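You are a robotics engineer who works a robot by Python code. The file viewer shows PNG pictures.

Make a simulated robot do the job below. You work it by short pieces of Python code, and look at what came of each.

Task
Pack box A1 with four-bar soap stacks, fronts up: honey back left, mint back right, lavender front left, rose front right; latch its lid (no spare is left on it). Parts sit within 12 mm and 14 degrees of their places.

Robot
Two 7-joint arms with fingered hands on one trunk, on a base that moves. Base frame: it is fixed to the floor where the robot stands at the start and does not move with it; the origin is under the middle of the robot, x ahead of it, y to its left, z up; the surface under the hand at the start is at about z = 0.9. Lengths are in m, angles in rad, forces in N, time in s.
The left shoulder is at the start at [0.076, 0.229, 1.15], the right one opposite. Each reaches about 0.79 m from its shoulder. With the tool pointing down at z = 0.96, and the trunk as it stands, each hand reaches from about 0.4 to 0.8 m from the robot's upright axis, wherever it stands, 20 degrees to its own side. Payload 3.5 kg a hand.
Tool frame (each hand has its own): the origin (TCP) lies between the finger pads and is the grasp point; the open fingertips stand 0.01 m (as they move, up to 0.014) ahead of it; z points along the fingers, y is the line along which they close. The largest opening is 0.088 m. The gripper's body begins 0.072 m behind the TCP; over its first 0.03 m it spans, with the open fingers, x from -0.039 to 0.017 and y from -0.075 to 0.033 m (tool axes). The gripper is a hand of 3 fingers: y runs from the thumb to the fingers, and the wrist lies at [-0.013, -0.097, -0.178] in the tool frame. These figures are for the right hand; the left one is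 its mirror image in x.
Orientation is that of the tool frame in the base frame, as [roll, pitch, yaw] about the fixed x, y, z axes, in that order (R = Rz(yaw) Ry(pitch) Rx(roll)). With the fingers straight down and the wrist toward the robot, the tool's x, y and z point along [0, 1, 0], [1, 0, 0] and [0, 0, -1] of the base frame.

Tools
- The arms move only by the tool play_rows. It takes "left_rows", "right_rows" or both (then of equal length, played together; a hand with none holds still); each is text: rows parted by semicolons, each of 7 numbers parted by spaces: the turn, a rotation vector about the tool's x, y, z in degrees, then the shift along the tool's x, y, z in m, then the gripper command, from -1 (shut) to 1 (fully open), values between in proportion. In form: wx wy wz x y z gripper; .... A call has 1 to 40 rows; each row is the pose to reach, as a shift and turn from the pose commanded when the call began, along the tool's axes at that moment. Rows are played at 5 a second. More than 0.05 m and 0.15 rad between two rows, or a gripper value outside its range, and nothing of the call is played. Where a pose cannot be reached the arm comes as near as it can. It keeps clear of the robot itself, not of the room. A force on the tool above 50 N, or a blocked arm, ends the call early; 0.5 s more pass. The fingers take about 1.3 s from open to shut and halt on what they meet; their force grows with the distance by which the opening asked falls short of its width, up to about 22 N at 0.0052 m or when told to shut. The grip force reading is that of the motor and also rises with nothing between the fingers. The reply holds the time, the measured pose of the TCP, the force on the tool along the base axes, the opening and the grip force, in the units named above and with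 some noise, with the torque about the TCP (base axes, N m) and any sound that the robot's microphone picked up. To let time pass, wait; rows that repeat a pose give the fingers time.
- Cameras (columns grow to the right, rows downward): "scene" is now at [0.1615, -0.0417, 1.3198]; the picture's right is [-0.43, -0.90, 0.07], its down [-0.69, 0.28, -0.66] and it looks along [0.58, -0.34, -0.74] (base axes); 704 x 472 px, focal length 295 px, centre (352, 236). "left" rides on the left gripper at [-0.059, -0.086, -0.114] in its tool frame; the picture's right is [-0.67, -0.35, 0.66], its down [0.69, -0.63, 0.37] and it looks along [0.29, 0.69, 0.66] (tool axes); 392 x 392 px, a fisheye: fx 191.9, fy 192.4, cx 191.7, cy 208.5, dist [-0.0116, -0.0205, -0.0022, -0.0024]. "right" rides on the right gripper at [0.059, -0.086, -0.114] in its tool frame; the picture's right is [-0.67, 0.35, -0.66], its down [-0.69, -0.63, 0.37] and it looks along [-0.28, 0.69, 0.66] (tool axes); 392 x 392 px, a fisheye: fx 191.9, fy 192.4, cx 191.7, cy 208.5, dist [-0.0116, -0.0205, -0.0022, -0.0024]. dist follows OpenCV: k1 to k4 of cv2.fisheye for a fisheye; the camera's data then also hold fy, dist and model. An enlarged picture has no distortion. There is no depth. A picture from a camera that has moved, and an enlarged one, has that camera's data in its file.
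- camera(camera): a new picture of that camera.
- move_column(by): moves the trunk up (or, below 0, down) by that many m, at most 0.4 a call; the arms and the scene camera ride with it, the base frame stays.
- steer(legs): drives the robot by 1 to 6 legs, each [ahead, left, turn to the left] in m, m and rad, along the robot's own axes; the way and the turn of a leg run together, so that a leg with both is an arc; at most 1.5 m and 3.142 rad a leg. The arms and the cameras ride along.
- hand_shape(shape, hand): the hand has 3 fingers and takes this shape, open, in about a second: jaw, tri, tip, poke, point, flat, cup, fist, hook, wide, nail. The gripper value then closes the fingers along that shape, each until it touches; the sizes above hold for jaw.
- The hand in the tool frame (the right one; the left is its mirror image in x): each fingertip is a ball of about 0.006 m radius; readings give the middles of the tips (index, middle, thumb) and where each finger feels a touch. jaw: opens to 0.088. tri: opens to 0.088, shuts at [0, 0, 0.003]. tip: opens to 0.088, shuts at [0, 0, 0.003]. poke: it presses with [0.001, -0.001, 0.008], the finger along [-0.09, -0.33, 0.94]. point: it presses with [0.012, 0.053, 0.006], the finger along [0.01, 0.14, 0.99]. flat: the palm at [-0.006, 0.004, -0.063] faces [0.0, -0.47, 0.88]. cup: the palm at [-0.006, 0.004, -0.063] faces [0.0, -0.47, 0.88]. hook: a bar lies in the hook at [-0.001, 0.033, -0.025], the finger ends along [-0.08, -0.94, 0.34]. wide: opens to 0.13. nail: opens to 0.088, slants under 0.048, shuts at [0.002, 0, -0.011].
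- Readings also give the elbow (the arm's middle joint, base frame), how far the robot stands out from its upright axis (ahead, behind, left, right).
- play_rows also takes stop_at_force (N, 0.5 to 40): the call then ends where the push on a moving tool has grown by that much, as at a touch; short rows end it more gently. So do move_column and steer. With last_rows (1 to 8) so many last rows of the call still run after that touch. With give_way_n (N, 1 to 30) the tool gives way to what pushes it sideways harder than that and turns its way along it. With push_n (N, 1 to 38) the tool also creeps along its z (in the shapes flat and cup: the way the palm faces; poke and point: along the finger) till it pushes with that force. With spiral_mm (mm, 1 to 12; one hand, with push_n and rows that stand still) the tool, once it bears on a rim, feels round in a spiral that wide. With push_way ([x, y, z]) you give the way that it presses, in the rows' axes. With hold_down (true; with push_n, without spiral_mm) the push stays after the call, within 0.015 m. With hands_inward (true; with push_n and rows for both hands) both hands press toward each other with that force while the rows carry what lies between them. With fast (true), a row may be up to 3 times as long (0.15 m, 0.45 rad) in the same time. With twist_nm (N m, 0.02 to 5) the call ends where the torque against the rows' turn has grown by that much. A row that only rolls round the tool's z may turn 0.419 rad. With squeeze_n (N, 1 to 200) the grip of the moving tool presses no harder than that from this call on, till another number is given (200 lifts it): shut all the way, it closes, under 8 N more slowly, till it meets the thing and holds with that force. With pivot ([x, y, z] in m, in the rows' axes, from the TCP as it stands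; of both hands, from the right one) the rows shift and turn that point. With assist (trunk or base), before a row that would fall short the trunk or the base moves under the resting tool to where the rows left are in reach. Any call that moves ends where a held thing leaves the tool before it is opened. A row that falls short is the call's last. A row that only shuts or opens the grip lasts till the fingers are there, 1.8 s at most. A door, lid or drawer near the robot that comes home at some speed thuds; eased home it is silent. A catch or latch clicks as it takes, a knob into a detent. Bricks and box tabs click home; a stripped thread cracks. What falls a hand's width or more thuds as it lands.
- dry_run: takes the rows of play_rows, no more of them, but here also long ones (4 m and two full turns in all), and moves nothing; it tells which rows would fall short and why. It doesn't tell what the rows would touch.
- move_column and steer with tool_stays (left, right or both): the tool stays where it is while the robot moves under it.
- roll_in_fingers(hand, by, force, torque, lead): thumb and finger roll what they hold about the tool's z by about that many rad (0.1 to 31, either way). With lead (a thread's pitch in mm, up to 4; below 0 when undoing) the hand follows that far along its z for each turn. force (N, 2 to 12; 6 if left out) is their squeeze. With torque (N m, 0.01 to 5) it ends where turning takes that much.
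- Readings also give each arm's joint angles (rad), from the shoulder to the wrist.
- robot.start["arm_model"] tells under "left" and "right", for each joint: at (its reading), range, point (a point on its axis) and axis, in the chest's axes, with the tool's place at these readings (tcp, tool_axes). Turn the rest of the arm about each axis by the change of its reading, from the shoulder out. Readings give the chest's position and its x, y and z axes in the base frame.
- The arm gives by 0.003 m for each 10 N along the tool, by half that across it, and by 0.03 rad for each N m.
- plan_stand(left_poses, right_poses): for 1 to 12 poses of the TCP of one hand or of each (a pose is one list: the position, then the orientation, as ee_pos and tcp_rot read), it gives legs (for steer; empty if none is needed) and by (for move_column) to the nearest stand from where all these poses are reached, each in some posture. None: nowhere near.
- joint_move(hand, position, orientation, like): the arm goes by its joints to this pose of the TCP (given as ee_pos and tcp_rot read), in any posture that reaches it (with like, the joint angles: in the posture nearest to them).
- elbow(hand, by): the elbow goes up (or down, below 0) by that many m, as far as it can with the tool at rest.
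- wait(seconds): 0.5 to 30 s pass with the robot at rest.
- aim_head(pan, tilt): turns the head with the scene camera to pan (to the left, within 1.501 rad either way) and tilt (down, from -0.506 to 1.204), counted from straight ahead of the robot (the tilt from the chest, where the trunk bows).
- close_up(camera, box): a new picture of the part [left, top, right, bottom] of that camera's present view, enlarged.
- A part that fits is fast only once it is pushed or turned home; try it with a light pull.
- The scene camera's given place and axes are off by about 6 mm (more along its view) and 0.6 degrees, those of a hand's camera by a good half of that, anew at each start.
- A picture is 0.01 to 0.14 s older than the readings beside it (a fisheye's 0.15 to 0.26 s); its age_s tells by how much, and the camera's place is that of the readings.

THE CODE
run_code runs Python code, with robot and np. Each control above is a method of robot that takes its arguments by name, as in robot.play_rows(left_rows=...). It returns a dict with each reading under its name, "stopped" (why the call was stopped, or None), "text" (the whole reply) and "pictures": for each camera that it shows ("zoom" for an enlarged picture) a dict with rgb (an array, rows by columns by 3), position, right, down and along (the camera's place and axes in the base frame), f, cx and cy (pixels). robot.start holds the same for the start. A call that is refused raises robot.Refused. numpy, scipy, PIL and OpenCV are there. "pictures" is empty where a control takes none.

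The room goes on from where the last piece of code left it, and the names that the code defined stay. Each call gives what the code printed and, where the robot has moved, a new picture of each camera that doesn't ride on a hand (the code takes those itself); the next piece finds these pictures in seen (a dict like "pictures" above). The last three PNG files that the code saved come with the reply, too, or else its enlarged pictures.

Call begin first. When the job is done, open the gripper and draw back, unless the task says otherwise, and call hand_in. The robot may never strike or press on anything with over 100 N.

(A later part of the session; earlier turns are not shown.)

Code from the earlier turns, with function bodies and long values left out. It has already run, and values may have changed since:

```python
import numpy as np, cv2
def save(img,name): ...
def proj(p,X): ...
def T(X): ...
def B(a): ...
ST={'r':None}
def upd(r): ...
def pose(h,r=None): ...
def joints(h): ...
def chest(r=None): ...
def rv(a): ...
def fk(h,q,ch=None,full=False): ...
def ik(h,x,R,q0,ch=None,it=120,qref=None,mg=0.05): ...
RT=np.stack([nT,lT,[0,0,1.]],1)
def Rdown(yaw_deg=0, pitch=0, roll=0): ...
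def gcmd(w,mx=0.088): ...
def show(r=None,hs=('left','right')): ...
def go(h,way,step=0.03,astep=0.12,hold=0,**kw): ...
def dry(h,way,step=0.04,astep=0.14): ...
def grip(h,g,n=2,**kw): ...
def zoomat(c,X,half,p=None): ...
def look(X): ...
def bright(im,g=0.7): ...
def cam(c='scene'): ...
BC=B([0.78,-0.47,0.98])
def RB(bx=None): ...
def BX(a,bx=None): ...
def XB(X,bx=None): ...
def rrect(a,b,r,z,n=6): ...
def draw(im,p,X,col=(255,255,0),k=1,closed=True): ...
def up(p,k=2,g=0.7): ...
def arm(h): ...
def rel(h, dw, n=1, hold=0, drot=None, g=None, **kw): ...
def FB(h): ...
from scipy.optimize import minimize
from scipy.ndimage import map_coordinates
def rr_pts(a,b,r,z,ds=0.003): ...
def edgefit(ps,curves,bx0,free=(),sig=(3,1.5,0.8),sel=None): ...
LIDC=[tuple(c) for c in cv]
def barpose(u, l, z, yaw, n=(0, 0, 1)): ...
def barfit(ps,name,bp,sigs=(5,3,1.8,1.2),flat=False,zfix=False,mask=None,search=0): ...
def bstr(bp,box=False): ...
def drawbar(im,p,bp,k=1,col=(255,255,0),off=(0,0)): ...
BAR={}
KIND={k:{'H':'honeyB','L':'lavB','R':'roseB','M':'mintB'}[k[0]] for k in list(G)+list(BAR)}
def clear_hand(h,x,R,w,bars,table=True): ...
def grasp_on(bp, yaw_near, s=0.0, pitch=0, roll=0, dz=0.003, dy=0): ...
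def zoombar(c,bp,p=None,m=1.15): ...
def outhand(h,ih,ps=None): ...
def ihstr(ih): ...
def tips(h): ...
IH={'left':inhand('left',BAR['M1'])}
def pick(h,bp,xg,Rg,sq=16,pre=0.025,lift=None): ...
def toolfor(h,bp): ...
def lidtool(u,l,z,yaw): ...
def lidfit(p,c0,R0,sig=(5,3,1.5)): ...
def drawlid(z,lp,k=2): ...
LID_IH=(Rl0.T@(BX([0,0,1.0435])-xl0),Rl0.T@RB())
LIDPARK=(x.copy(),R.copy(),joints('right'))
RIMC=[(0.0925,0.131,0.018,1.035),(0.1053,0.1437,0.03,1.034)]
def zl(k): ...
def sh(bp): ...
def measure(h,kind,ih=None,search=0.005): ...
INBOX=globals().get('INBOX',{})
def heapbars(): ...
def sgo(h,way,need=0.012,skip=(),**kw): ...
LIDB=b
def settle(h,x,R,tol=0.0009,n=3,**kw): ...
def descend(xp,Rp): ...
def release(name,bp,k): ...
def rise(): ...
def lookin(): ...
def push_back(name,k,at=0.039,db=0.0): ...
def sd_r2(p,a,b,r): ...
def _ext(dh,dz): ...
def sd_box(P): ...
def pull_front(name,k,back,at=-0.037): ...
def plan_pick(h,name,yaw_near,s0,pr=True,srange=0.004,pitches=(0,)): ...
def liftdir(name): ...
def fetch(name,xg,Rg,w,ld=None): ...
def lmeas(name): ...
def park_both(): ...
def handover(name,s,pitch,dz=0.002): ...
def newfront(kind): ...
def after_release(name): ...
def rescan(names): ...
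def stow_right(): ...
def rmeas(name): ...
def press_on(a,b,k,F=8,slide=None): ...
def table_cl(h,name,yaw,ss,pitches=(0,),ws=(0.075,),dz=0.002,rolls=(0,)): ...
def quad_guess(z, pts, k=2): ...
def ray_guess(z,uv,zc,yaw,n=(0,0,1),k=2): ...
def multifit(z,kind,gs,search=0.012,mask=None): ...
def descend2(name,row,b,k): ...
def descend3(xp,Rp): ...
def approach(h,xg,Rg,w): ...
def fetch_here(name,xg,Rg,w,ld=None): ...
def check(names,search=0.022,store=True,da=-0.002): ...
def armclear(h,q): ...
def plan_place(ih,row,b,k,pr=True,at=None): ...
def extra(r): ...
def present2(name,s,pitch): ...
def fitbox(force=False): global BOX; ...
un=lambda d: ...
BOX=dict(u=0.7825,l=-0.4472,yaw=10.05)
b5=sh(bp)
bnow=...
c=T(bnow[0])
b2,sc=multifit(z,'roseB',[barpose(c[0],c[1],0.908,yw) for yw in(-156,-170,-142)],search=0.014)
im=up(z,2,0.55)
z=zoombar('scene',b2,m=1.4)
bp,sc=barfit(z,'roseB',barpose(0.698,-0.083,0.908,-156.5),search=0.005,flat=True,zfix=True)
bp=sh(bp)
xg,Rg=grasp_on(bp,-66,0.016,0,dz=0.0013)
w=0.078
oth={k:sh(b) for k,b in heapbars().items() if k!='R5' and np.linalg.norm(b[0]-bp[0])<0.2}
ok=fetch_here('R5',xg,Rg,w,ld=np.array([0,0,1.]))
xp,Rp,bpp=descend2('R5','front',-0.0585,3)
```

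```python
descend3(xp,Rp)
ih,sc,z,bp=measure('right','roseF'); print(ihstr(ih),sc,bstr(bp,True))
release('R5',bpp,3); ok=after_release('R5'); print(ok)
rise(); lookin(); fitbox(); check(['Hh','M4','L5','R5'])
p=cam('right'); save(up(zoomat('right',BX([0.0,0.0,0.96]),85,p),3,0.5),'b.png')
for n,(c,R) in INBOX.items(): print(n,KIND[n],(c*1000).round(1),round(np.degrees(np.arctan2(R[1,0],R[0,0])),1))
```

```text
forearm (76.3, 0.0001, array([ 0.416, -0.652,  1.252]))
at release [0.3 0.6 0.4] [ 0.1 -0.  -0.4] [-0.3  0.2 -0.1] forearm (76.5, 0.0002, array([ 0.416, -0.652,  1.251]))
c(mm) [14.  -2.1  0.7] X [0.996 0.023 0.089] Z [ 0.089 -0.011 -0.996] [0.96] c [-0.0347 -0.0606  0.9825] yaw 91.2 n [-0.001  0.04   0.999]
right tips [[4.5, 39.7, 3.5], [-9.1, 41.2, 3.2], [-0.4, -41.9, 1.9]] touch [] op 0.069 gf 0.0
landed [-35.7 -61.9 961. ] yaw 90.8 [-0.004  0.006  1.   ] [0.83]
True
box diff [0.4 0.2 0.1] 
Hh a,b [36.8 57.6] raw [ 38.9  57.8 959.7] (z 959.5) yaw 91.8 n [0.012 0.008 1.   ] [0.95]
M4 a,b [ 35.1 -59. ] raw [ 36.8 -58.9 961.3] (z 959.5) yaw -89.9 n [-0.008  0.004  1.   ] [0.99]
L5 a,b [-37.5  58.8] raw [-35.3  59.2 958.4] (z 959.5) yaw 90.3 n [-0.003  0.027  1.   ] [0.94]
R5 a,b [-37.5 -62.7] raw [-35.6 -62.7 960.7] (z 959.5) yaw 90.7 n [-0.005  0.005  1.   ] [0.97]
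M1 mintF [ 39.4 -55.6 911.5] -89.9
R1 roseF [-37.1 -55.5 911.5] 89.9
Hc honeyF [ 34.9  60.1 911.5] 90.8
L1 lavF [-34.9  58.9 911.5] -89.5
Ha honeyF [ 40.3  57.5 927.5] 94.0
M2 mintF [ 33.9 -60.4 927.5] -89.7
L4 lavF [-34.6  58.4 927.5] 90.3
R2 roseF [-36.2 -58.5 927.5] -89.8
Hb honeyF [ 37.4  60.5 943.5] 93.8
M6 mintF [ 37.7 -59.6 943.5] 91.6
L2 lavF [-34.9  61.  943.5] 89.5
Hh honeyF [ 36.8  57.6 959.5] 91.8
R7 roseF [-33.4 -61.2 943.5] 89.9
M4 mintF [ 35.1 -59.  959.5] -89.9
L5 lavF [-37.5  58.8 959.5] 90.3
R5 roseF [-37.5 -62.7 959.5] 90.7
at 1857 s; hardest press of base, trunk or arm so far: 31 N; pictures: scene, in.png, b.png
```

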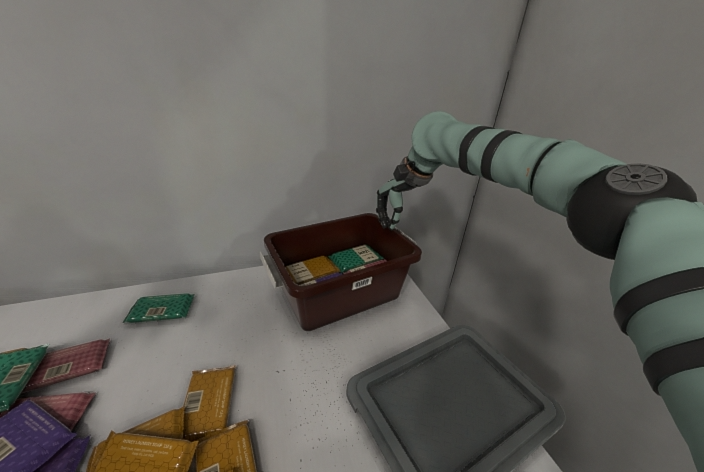

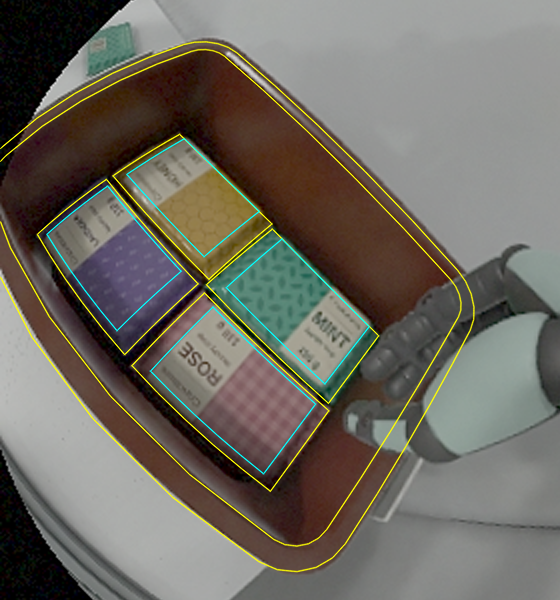

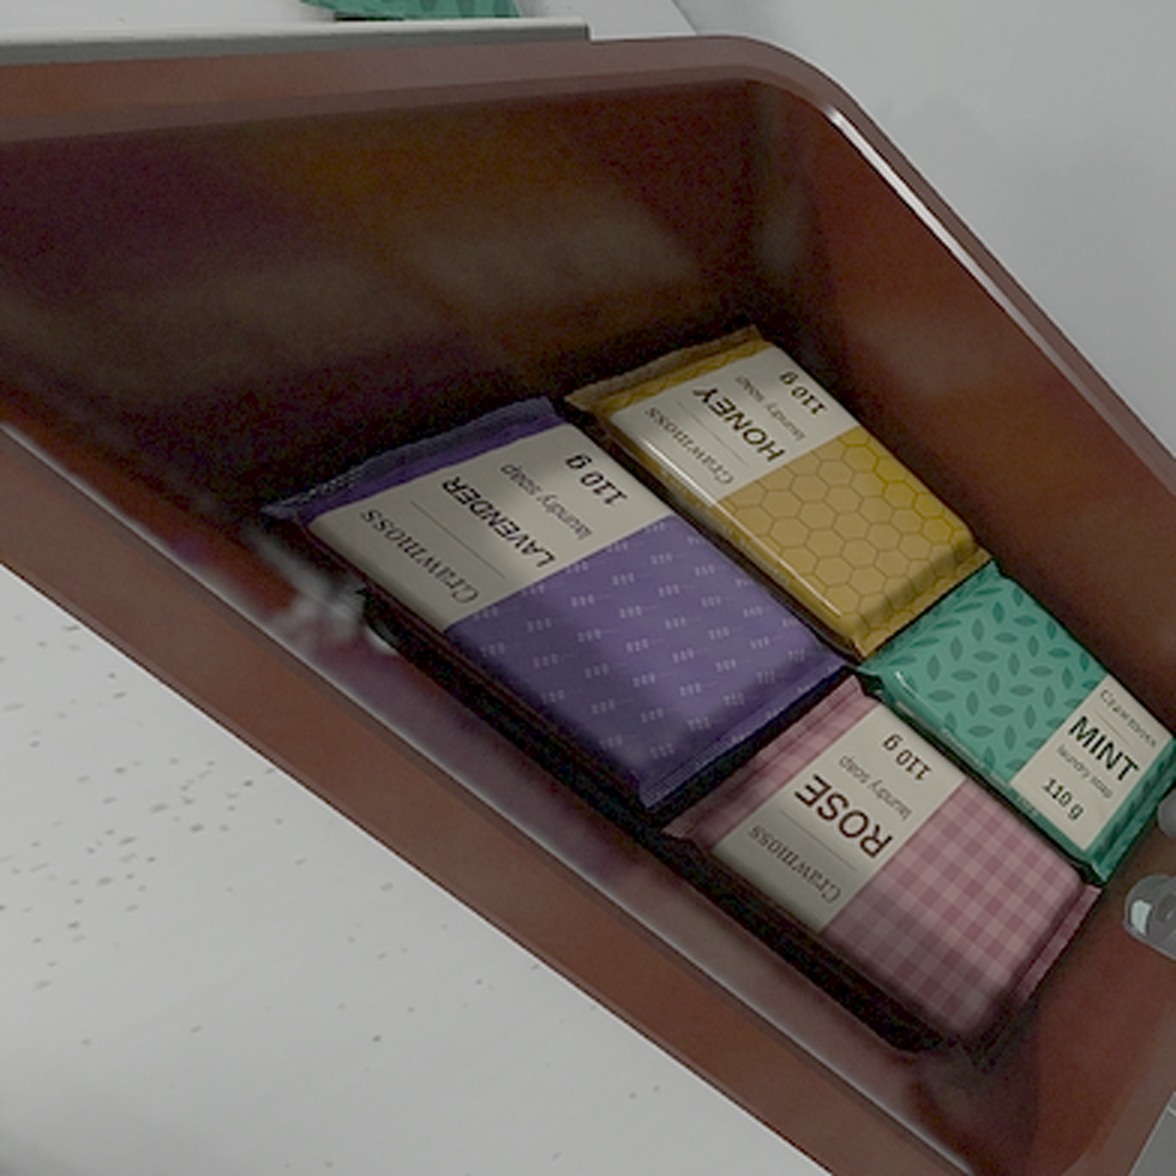

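```python
print('LIDB',LIDB,'LIDC',LIDC,'LID_IH',LID_IH); print('LIDPARK',T(LIDPARK[0]),(RT.T@LIDPARK[1]).round(3),LIDPARK[2])
```

```text
LIDB {'u': np.float64(0.4817), 'l': np.float64(-0.5455), 'yaw': np.float64(10.74)} LIDC [(np.float64(0.08244380490014334), np.float64(0.11826068372206226), np.float64(0.012), np.float64(1.0435)), (np.float64(0.09607549585660353), np.float64(0.13594467644588987), np.float64(0.025), np.float64(1.0435))] LID_IH (array([-0.0023,  0.0938,  0.0182]), array([[ 0.0019,  1.    ,  0.    ],
       [ 0.9753, -0.0018,  0.2208],
       [ 0.2208, -0.0004, -0.9753]]))
LIDPARK [ 0.3884 -0.5629  0.9154] [[-0.2    0.954  0.224]
 [ 0.98   0.194  0.047]
 [ 0.001  0.229 -0.974]] [-0.422  1.115 -0.414  2.211  0.101 -0.621  1.152]
at 1857 s; hardest press of base, trunk or arm so far: 31 N; pictures: none, as the robot has not moved
```

```python
x0,R0=lidtool(0.66,-0.55,1.13,12); print(T(x0))
sgo('right',[(BX([-0.05,-0.1,1.12]),None,None),(x0,R0,gcmd(0.042))],need=0.012,hold=1); arm('right')
r=upd(robot.move_column(by=0.2,tool_stays='right')); extra(r); print(T(chest()[0]).round(3)); arm('right'); arm('left'); show()
look(B([0.48,-0.545,0.91])); p=cam(); z=zoomat('scene',B([0.48,-0.545,0.91]),130,p)
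cv=[(c[0],c[1],c[2],0.9195) for c in LIDC]; b,_=edgefit(z,cv,LIDB,sig=(2,1.2,0.8)); print(b,LIDB)
im=up(z,2,0.6)
for c in cv: draw(im,z,BX(rrect(*c),b),k=2)
save(im,'a.png')
P=fk('right',LIDPARK[2],full=True); print('park fk',T(P[0]).round(3),'elbow',T(P[2][3]).round(3),'wrist',T(P[2][5]).round(3))
```

```text
[ 0.5661 -0.5674  1.127 ]
right q [ 2.22  1.92 -1.8   2.24  1.73 -1.03  0.95] elbow [ 0.204 -0.774  1.256] wrist [ 0.437 -0.604  1.279]
[ 0.074 -0.254  1.347]
right q [ 1.56  1.56 -1.98  2.12  0.55 -0.57  1.66] elbow [ 0.25  -0.759  1.44 ] wrist [ 0.437 -0.604  1.279]
left q [ 1.55  1.37 -0.92  1.73  2.19 -1.65  0.84] elbow [0.296 0.218 1.457] wrist [0.492 0.055 1.578]
l T [0.5782 0.0004 1.3992] y [ 0.907 -0.42  -0.001] z [ 0.001  0.003 -1.   ] F [ 0.1 -0.9  0. ] op 0.0812 gf 0.0
r T [ 0.567  -0.5677  1.1245] y [0.954 0.205 0.219] z [ 0.214  0.045 -0.976] F [ 0.1  0.4 -0.7] op 0.0412 gf 0.1
{'u': np.float64(0.4803), 'l': np.float64(-0.546), 'yaw': np.float64(10.76)} {'u': np.float64(0.4817), 'l': np.float64(-0.5455), 'yaw': np.float64(10.74)}
park fk [ 0.389 -0.567  0.949] elbow [ 0.041 -0.755  1.215] wrist [ 0.258 -0.606  1.099]
at 1865 s; hardest press of base, trunk or arm so far: 31 N; pictures: scene, a.png
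```

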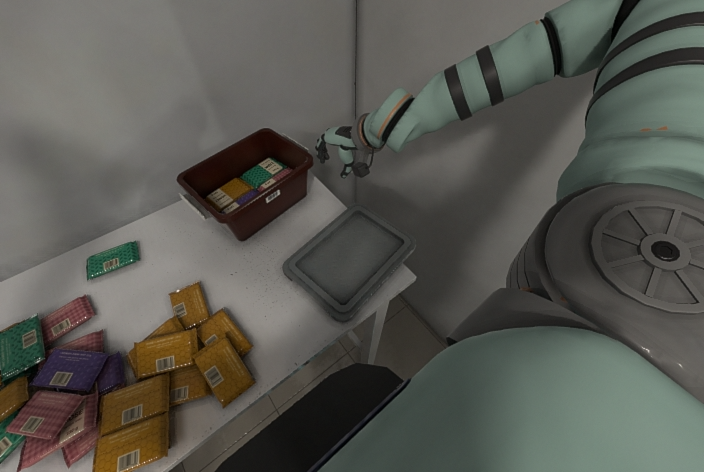

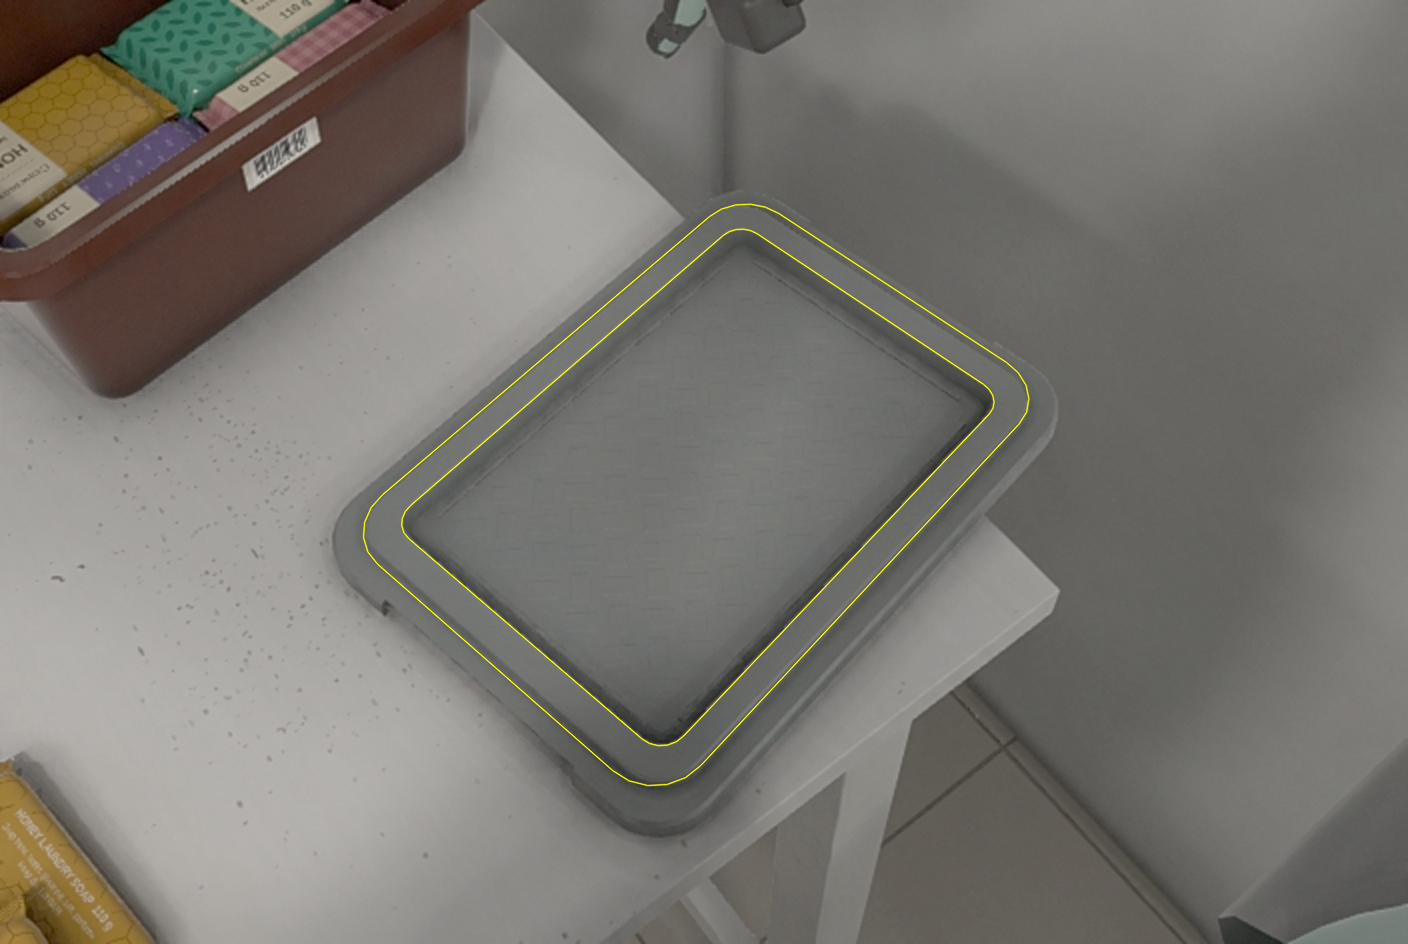

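```python
LIDB=dict(u=0.4810,l=-0.5458,yaw=10.75); LIDP=(B([LIDB['u'],LIDB['l'],0.9195]),RB(LIDB))
r=upd(robot.elbow(hand='right',by=-0.15)); extra(r); arm('right')
xL,RL=lidtool(LIDB['u'],LIDB['l'],0.9195,LIDB['yaw']); print(T(xL))
W=[lidtool(0.525,-0.555,1.075,11.5),lidtool(0.515,-0.552,1.0,11),lidtool(0.485,-0.547,0.96,10.75)]
way=[(x,R,None) for x,R in W]+[(xL,RL,None)]
print(dry('right',way,step=0.02)[:600])
q=joints('right'); xp_=pose('right')[0]
for x,R,_ in way:
    for s in(0.33,0.66,1): q,e=ik('right',xp_+(x-xp_)*s,R,q)
    xp_=x; P=fk('right',q,full=True)[2]; print(round(e,4),q.round(2),'elbow',T(P[3]).round(3),'wrist',T(P[5]).round(3))
```

```text
right q [ 0.4   1.36 -0.52  2.1   1.06 -0.98  1.01] elbow [ 0.208 -0.779  1.294] wrist [ 0.436 -0.604  1.28 ]
[ 0.3867 -0.5612  0.9165]
every row is in reach
right fingertips at the last pose, as now bent (base frame): [[0.167, -0.667, 0.919], [0.165, -0.681, 0.919], [0.114, -0.66, 0.907]]
0.0001 [-0.29  1.5  -0.24  2.42  0.54 -0.8   1.32] elbow [ 0.102 -0.793  1.317] wrist [ 0.302 -0.61   1.224]
0.0001 [-0.28  1.26 -0.41  2.29  0.32 -0.76  1.22] elbow [ 0.081 -0.776  1.245] wrist [ 0.292 -0.605  1.149]
0.0001 [-0.39  1.14 -0.43  2.25  0.14 -0.7   1.2 ] elbow [ 0.049 -0.759  1.218] wrist [ 0.262 -0.599  1.109]
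0.0001 [-0.38  1.04 -0.48  2.12  0.03 -0.61  1.16] elbow [ 0.042 -0.743  1.191] wrist [ 0.258 -0.598  1.069]
at 1867 s; hardest press of base, trunk or arm so far: 31 N; pictures: scene
```

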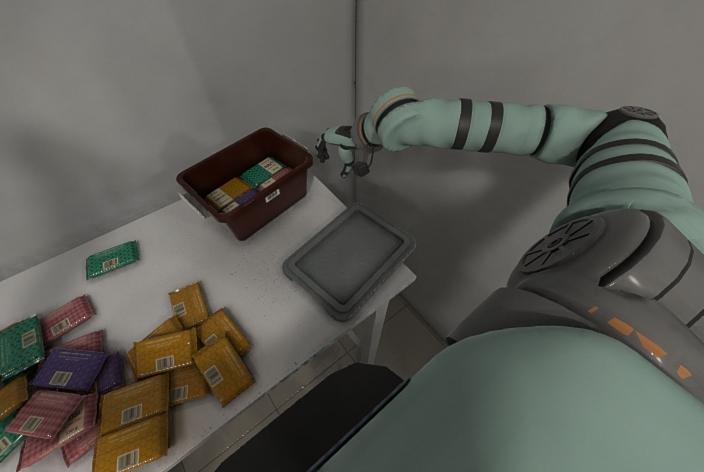

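```python
xL=xL-[0,0,0.0008]
sgo('right',[(x,R,gcmd(0.036)) for x,R in W],need=0.01,step=0.015,hold=1); arm('right')
go('right',(xL+[0,0,0.02],RL,None),step=0.008,hold=1); settle('right',xL+[0,0,0.02],RL,tol=0.001)
p=cam('right'); z=zoomat('right',xL,60,p); im=up(z,3,0.6)
for c in LIDC: draw(im,z,BX(rrect(c[0],c[1],c[2],0.9195),LIDB),k=3)
save(im,'a.png'); x,R=pose('right'); print(XB(np.array(ST['r']['right_fingertips'])@R.T+x,LIDB).round(4))
```

```text
right q [-0.41  1.11 -0.4   2.26  0.16 -0.7   1.16] elbow [ 0.045 -0.76   1.212] wrist [ 0.26  -0.599  1.11 ]
[[-0.0709  0.0065  0.9381]
 [-0.0706 -0.0079  0.9373]
 [-0.1196  0.0015  0.9287]]
at 1875 s; hardest press of base, trunk or arm so far: 31 N; pictures: scene, a.png
```

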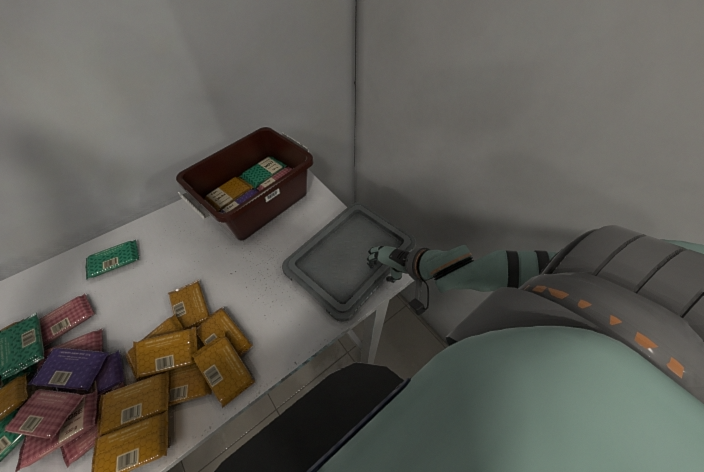

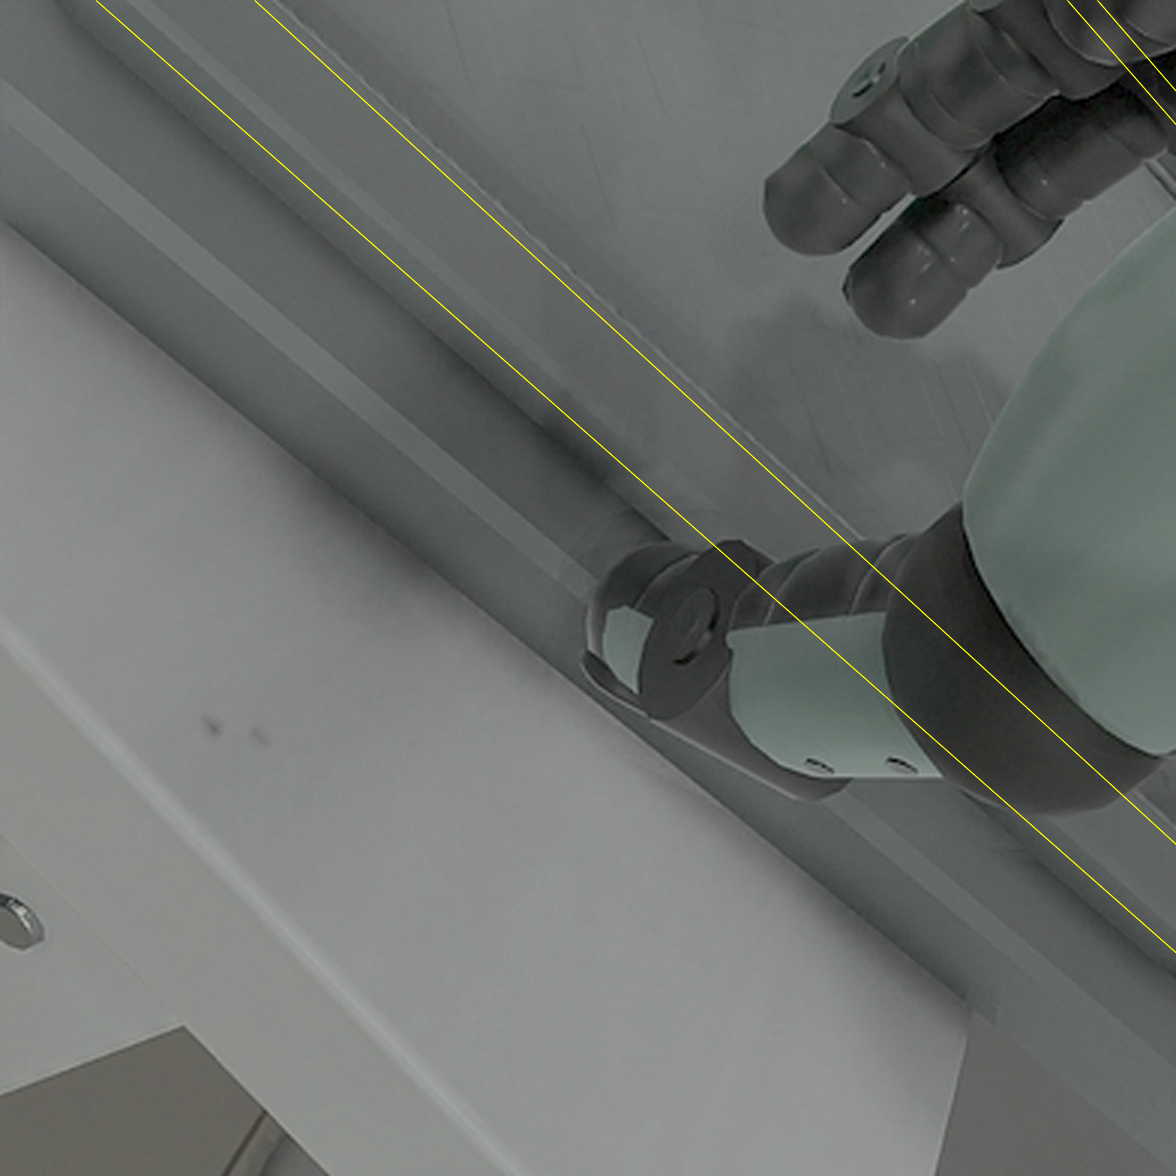

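```python
r=go('right',(xL,RL,None),step=0.003,stop_at_force=3); print(((pose('right')[0]-xL)@RB(LIDB)*1000).round(1))
if not r['stopped']: settle('right',xL,RL,tol=0.0009,n=2,stop_at_force=3)
x,R=pose('right'); print(XB(np.array(ST['r']['right_fingertips'])@R.T+x,LIDB).round(4),FB('right'))
grip('right',-1,n=3,squeeze_n=200); tips('right'); x,R=pose('right'); print(XB(np.array(ST['r']['right_fingertips'])@R.T+x,LIDB).round(4),FB('right'))
LIH0=(R.T@(LIDP[0]-x),R.T@LIDP[1]); print(LIH0[0].round(4),LID_IH[0])
r=rel('right',[0,0,0.014],n=7,hold=3); tips('right'); print(FB('right'))
look(B([0.48,-0.545,0.91])); z=zoomat('scene',B([0.48,-0.545,0.92]),130); x,R=pose('right'); lp=lidfit(z,x+R@LIH0[0],R@LIH0[1]); print(T(lp[0]),(RT.T@lp[1])[:,2].round(3)); save(drawlid(z,lp),'a.png')
```

```text
[0.7 0.9 0.2]
[[-0.0707  0.0091  0.9181]
 [-0.0704 -0.0053  0.9173]
 [-0.1181  0.0036  0.9087]] [-0.9  0.3  1.3]
right tips [[4.2, 17.0, 3.1], [-10.2, 16.8, 3.1], [0.0, -17.5, 1.1]] touch [[4.0, 13.7, 2.8], [-9.9, 14.2, 2.7], [-0.1, -14.4, 2.8]] op 0.0212 gf 21.3
[[-0.0779  0.0078  0.9162]
 [-0.0781 -0.0066  0.9162]
 [-0.112   0.0037  0.9106]] [ 0.4 -0.   0.1]
[-0.0035  0.0937  0.0168] [-0.0023  0.0938  0.0182]
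right tips [[4.2, 17.0, 3.1], [-10.2, 16.8, 3.1], [0.0, -17.5, 1.1]] touch [[3.8, 14.1, 3.3], [-10.2, 13.5, 2.7], [-0.8, -14.6, 2.8]] op 0.0211 gf 22.4
[ 0.4  0.1 -0.9]
[ 0.4778 -0.5449  0.9395] [-0.024 -0.076  0.997]
at 1882 s; hardest press of base, trunk or arm so far: 31 N; pictures: scene, a.png
```

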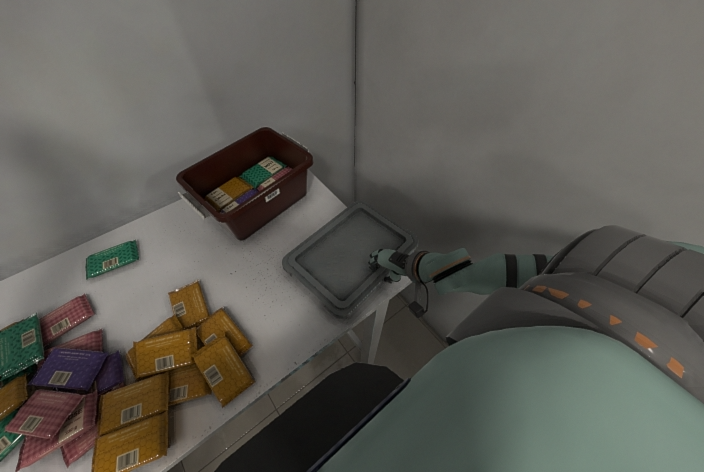

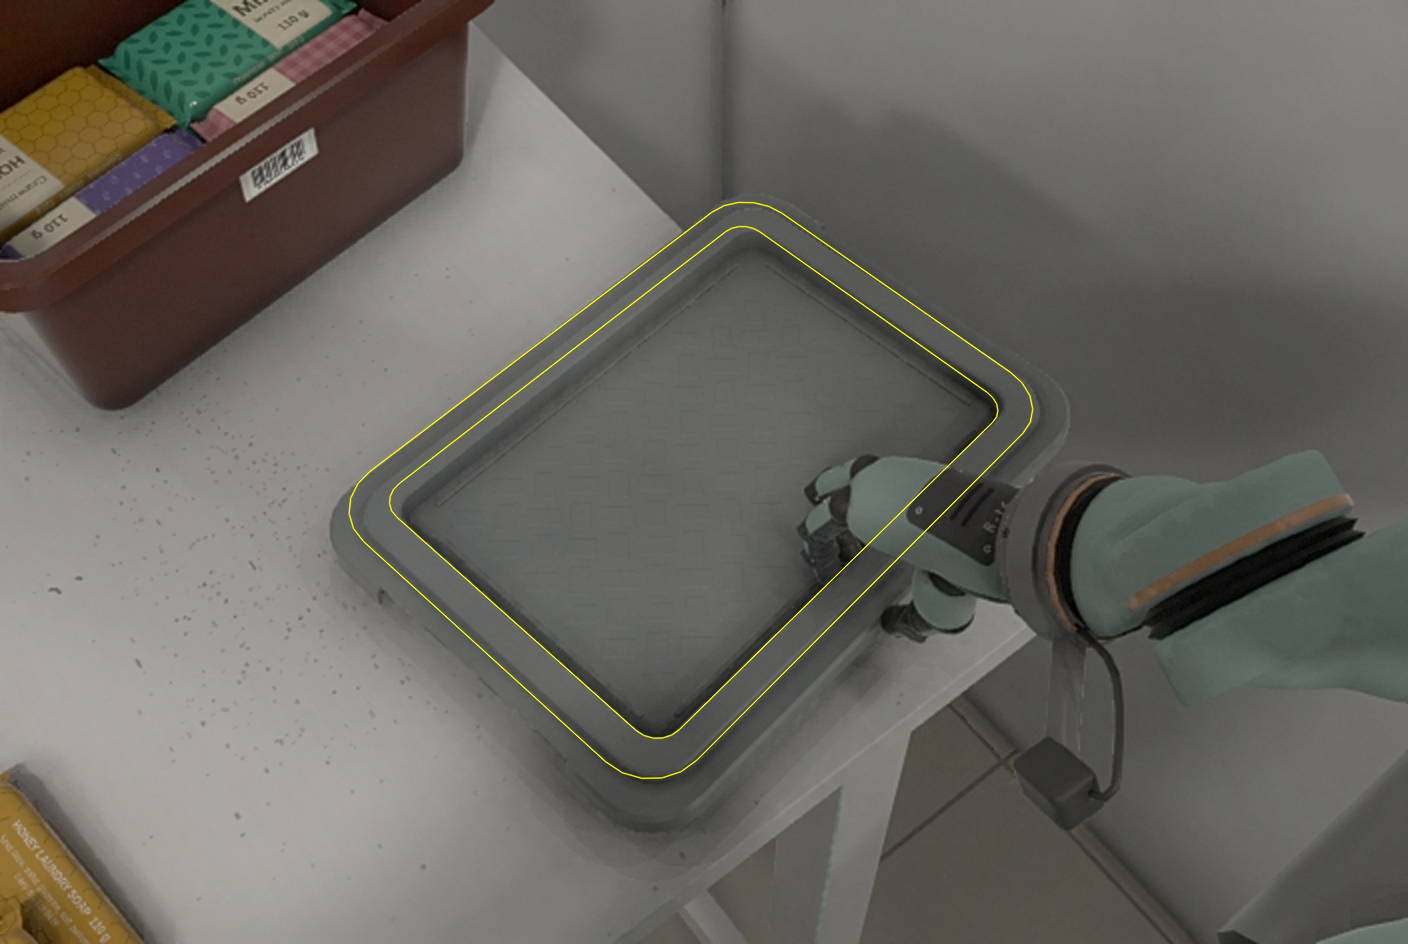

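```python
r=rel('right',B([0.002,0,0.02]),n=8,hold=4); tips('right'); print(FB('right'))
def lidscore(p,lp,sg=1.5):
    key='G%g'%sg
    if key not in p: p[key]=cv2.GaussianBlur(bright(p['rgb']).astype(np.float32).mean(2),(0,0),sg)
    G=p[key]; PN=[rr_pts(k[0],k[1],k[2],0) for k in LIDC]; out=[]
    for P,N in PN:
        e=0.0006; u1=proj(p,(P+N*e)@lp[1].T+lp[0])-0.5; u0=proj(p,(P-N*e)@lp[1].T+lp[0])-0.5
        out.append(map_coordinates(G,u1.T[::-1],order=1,mode='nearest')-map_coordinates(G,u0.T[::-1],order=1,mode='nearest'))
    return out
def sagpose(base,sag,roll=0,piv=np.array([-0.089,0,-0.005])):
    D=rv([np.radians(roll),np.radians(sag),0]); return base[0]+base[1]@(piv-D@piv),base[1]@D
def lidmeas(z,base,sags=np.arange(-1,9,0.5)):
    # inner curve: brighter outside; outer curve: brighter inside
    def sc(lp):
        a,b=lidscore(z,lp); return np.clip(a,-6,6).mean()-np.clip(b,-6,6).mean()
    best=max(((sc(sagpose(base,s,r_)),s,r_) for s in sags for r_ in(-2,-1,0,1,2)))
    l0=sagpose(base,best[1],best[2])
    f=lambda v:(l0[0]+l0[1]@(v[:3]/1000),l0[1]@rv(v[3:]/120))
    s=minimize(lambda v:-sc(f(v))+0.01*(v[:3]**2).sum(),np.zeros(6),method='Nelder-Mead',options=dict(initial_simplex=np.vstack([np.zeros(6),np.eye(6)*1.0]),xatol=0.05,fatol=1e-4,maxfev=1200))
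    print('grid',np.round(best,2),'refined',s.x.round(1),round(-s.fun,2)); return f(s.x)
z=zoomat('scene',B([0.48,-0.545,0.94]),135); x,R=pose('right'); base=(x+R@LIH0[0],R@LIH0[1]); lp=lidmeas(z,base); print(T(lp[0]),(RT.T@lp[1])[:,2].round(3)); save(drawlid(z,lp),'a.png')
```

```text
right tips [[4.2, 17.0, 3.1], [-10.2, 16.8, 3.1], [-0.7, -17.6, 2.0]] touch [[2.8, 14.0, 3.1], [-9.5, 13.8, 2.7], [-1.1, -14.5, 3.4]] op 0.0208 gf 22.1
[-0.6  0.9 -0.5]
grid [4.6 2.  0. ] refined [-1.  -2.4 -1.3  4.1 -3.9  2.4] 7.34
[ 0.483  -0.5475  0.9481] [ 0.012 -0.034  0.999]
at 1885 s; hardest press of base, trunk or arm so far: 31 N; pictures: scene, a.png
```

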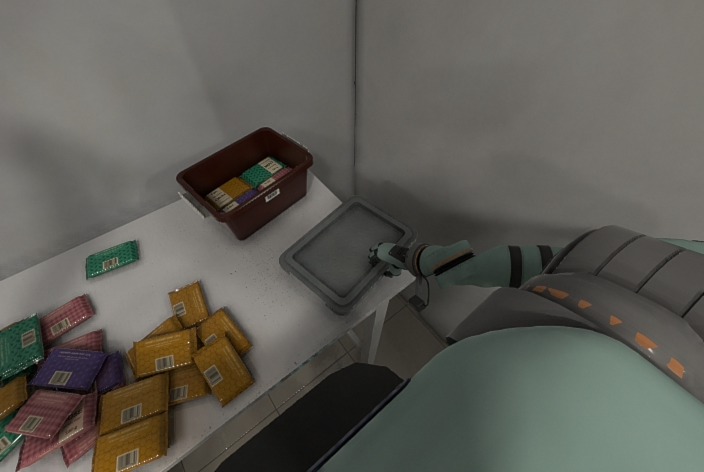

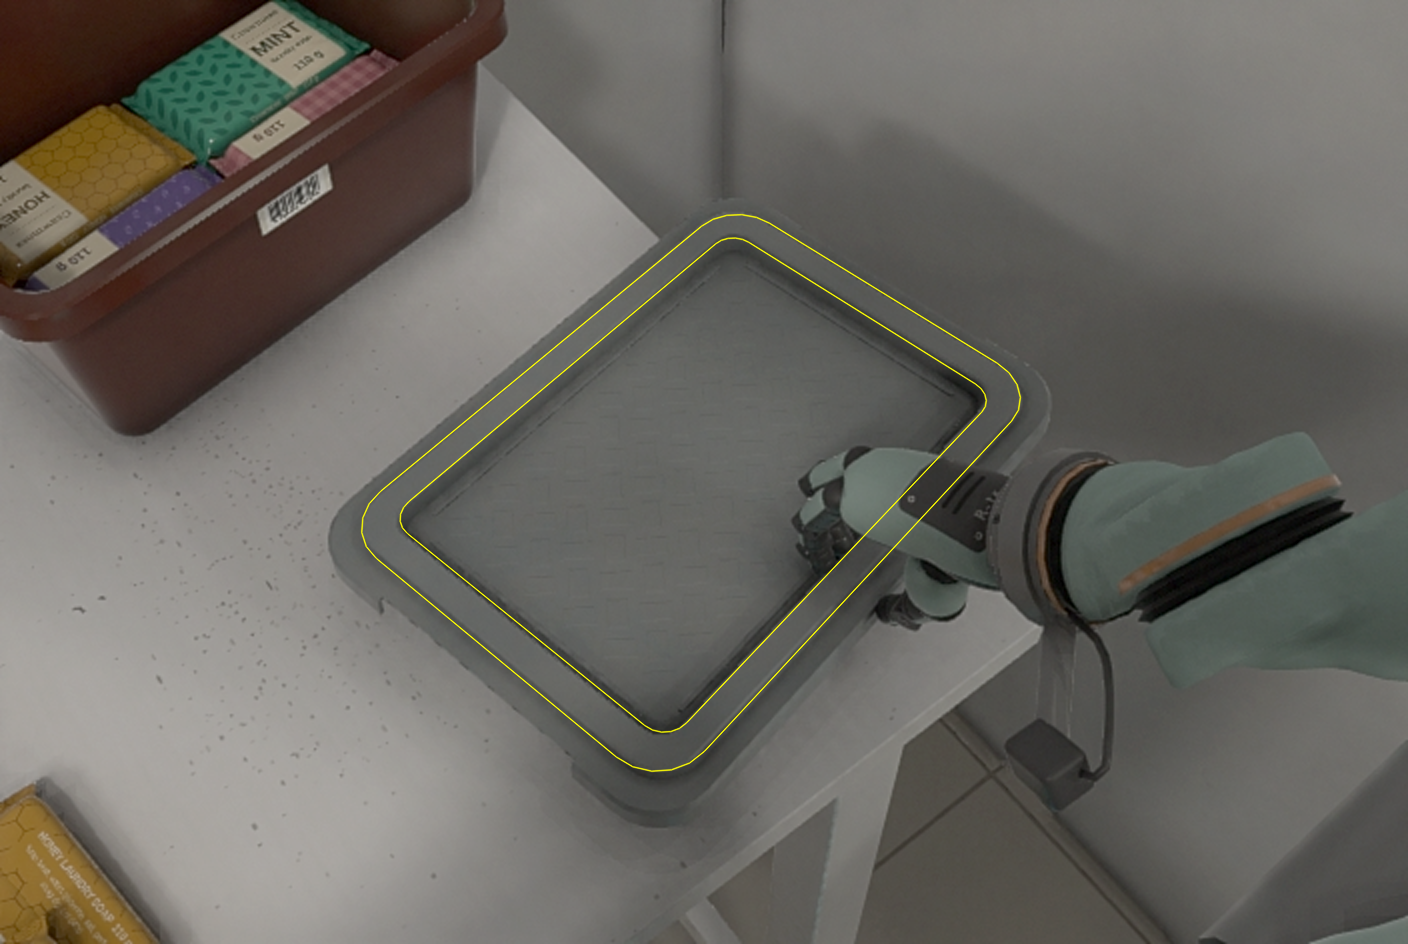

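```python
x,R=pose('right'); LIH=(R.T@(lp[0]-x),R.T@lp[1])
def lidtool2(u,l,z,yaw,ih=None,pitch=0):
    ih=ih or LIH; Rl=RT@rv([0,0,np.radians(yaw)])@rv([0,np.radians(pitch),0]); R=Rl@ih[1].T; return B([u,l,z])-R@ih[0],R
way=[lidtool2(0.49,-0.548,0.965,11,LIH0)+(None,),lidtool2(0.515,-0.552,1.0,11,LIH0)+(None,),lidtool2(0.53,-0.555,1.08,11,LIH0)+(None,),lidtool2(0.62,-0.53,1.10,10.5,LIH0)+(None,)]
t=dry('right',way,step=0.012); print(t[:300]); assert t.startswith('every')
go('right',way,step=0.011,hold=1); tips('right'); arm('right')
r=upd(robot.move_column(by=-0.2,tool_stays='right')); extra(r); print(T(chest()[0]).round(3)); arm('right'); arm('left'); tips('right'); show()
look(B([0.68,-0.49,1.07])); z=zoomat('scene',B([0.66,-0.50,1.08]),190); x,R=pose('right'); base=(x+R@LIH[0],R@LIH[1]); lp=lidmeas(z,base,sags=np.arange(-2,5,0.5)); print(T(lp[0]),(RT.T@lp[1])[:,2].round(3)); save(drawlid(z,lp),'a.png')
```

```text
every row is in reach
right fingertips at the last pose, as now bent (base frame): [[0.29, -0.705, 1.097], [0.287, -0.719, 1.097], [0.255, -0.703, 1.091]]
right tips [[3.1, 17.1, 3.4], [-10.2, 16.8, 3.1], [-0.7, -17.6, 2.0]] touch [[3.4, 14.2, 3.1], [-9.9, 13.7, 2.9], [-0.6, -15.1, 2.9]] op 0.0208 gf 21.6
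right q [ 0.23  1.3  -0.46  2.25  0.86 -1.06  1.18] elbow [ 0.185 -0.777  1.268] wrist [ 0.393 -0.58   1.251]
[ 0.118 -0.253  1.147]
right q [ 0.6   2.22 -0.29  2.4   1.61 -0.7   1.15] elbow [ 0.163 -0.735  1.319] wrist [ 0.394 -0.578  1.254]
left q [ 1.64  1.5  -0.82  1.88  2.26 -1.7   0.94] elbow [0.315 0.232 1.246] wrist [0.493 0.056 1.382]
right tips [[3.1, 17.1, 3.4], [-10.2, 16.8, 3.1], [-0.7, -17.6, 2.0]] touch [[3.4, 13.8, 3.2], [-9.9, 13.9, 2.7], [-0.1, -15.3, 3.3]] op 0.0208 gf 21.7
l T [ 0.5788 -0.0011  1.2002] y [ 0.907 -0.42   0.001] z [ 0.002  0.002 -1.   ] F [-0.4  0.  -0.3] op 0.0812 gf 0.0
r T [ 0.5243 -0.5451  1.0985] y [0.961 0.171 0.219] z [ 0.216  0.037 -0.976] F [-0.6 -0.5 -0.5] op 0.0208 gf 21.7
grid [ 3.75 -1.    1.  ] refined [ 2.  -0.4 -0.9  0.1  1.  -2.3] 6.05
[ 0.6202 -0.5353  1.0968] [ 0.003 -0.055  0.998]
at 1895 s; hardest press of base, trunk or arm so far: 31 N; pictures: scene, a.png
```

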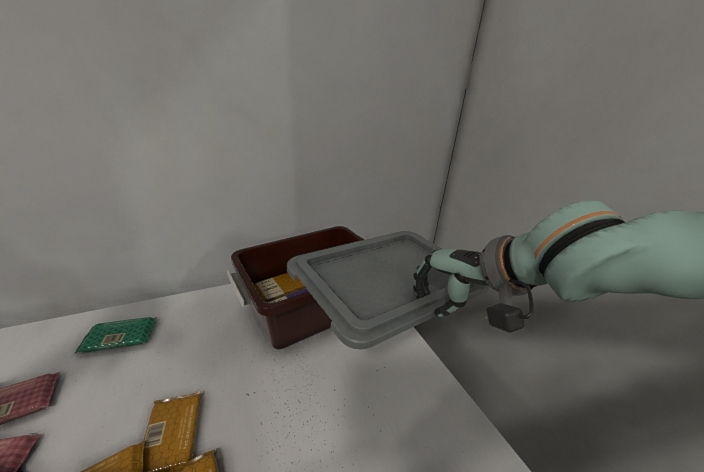

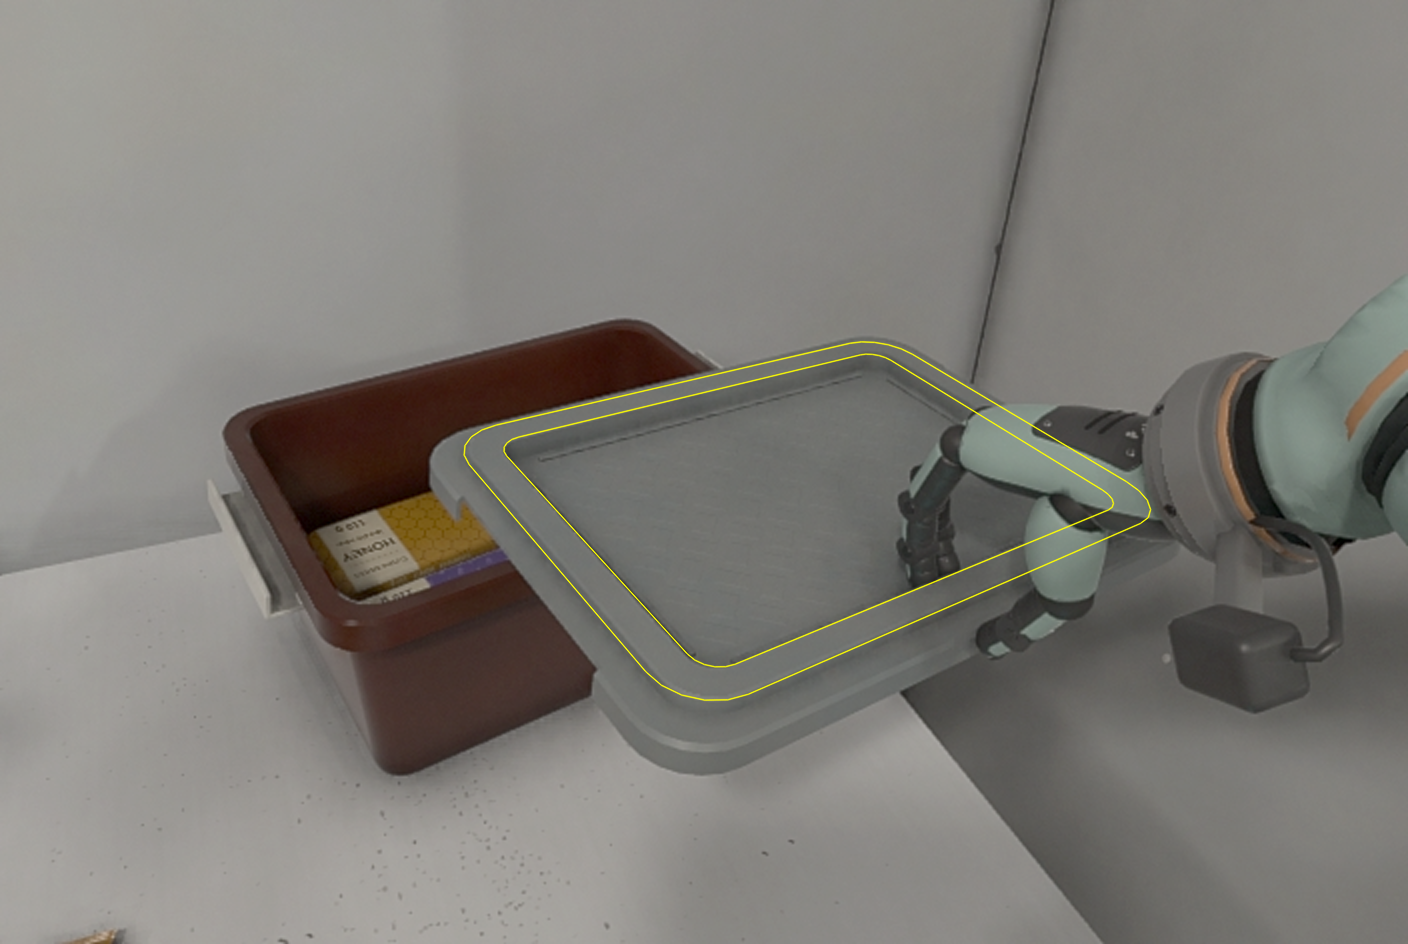

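```python
x,R=pose('right'); LIH=(R.T@(lp[0]-x),R.T@lp[1])
way=[lidtool2(0.70,-0.48,1.10,BOX['yaw'])+(None,),lidtool2(BOX['u'],BOX['l'],1.09,BOX['yaw'])+(None,),lidtool2(BOX['u'],BOX['l'],1.075,BOX['yaw'])+(None,)]
t=dry('right',way,step=0.012); print(t[:100]); assert t.startswith('every')
go('right',way,step=0.010,astep=0.03,hold=2); tips('right'); arm('right')
look(BC)
def lidnow(sv=True):
    global LIH
    z=zoomat('scene',BX([0,0,1.04]),115); x,R=pose('right'); base=(x+R@LIH[0],R@LIH[1]); lp=lidmeas(z,base,sags=np.arange(-1.5,2.1,0.5))
    Rb=RB().T@lp[1]; print('lid in box',(XB(lp[0])*1000).round(1),'yaw %.2f'%np.degrees(np.arctan2(Rb[1,0],Rb[0,0])),'n',Rb[:,2].round(3))
    im=drawlid(z,lp); draw(im,z,BX(rrect(*RIMC[1])),(0,255,255),k=2)
    if sv: save(im,'a.png')
    return lp,z
lp,z=lidnow()
```

```text
every row is in reach
right fingertips at the last pose, as now bent (base frame): [[0.473, -0.688, 
right tips [[4.8, 17.3, 3.3], [-9.8, 16.7, 3.5], [-0.7, -17.6, 2.0]] touch [[5.1, 14.7, 2.6], [-10.2, 14.9, 2.7], [-0.6, -14.5, 2.7]] op 0.0203 gf 21.7
right q [-0.91  2.56  1.13  1.75  1.5  -0.82  1.28] elbow [ 0.338 -0.666  1.301] wrist [ 0.554 -0.481  1.232]
grid [ 2.87  1.   -2.  ] refined [ 1.7  1.  -0.6  3.4 -0.4  3.4] 3.92
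lid in box [   2.     2.2 1073.2] yaw 1.46 n [0.015 0.006 1.   ]
at 1900 s; hardest press of base, trunk or arm so far: 31 N; pictures: scene, a.png
```

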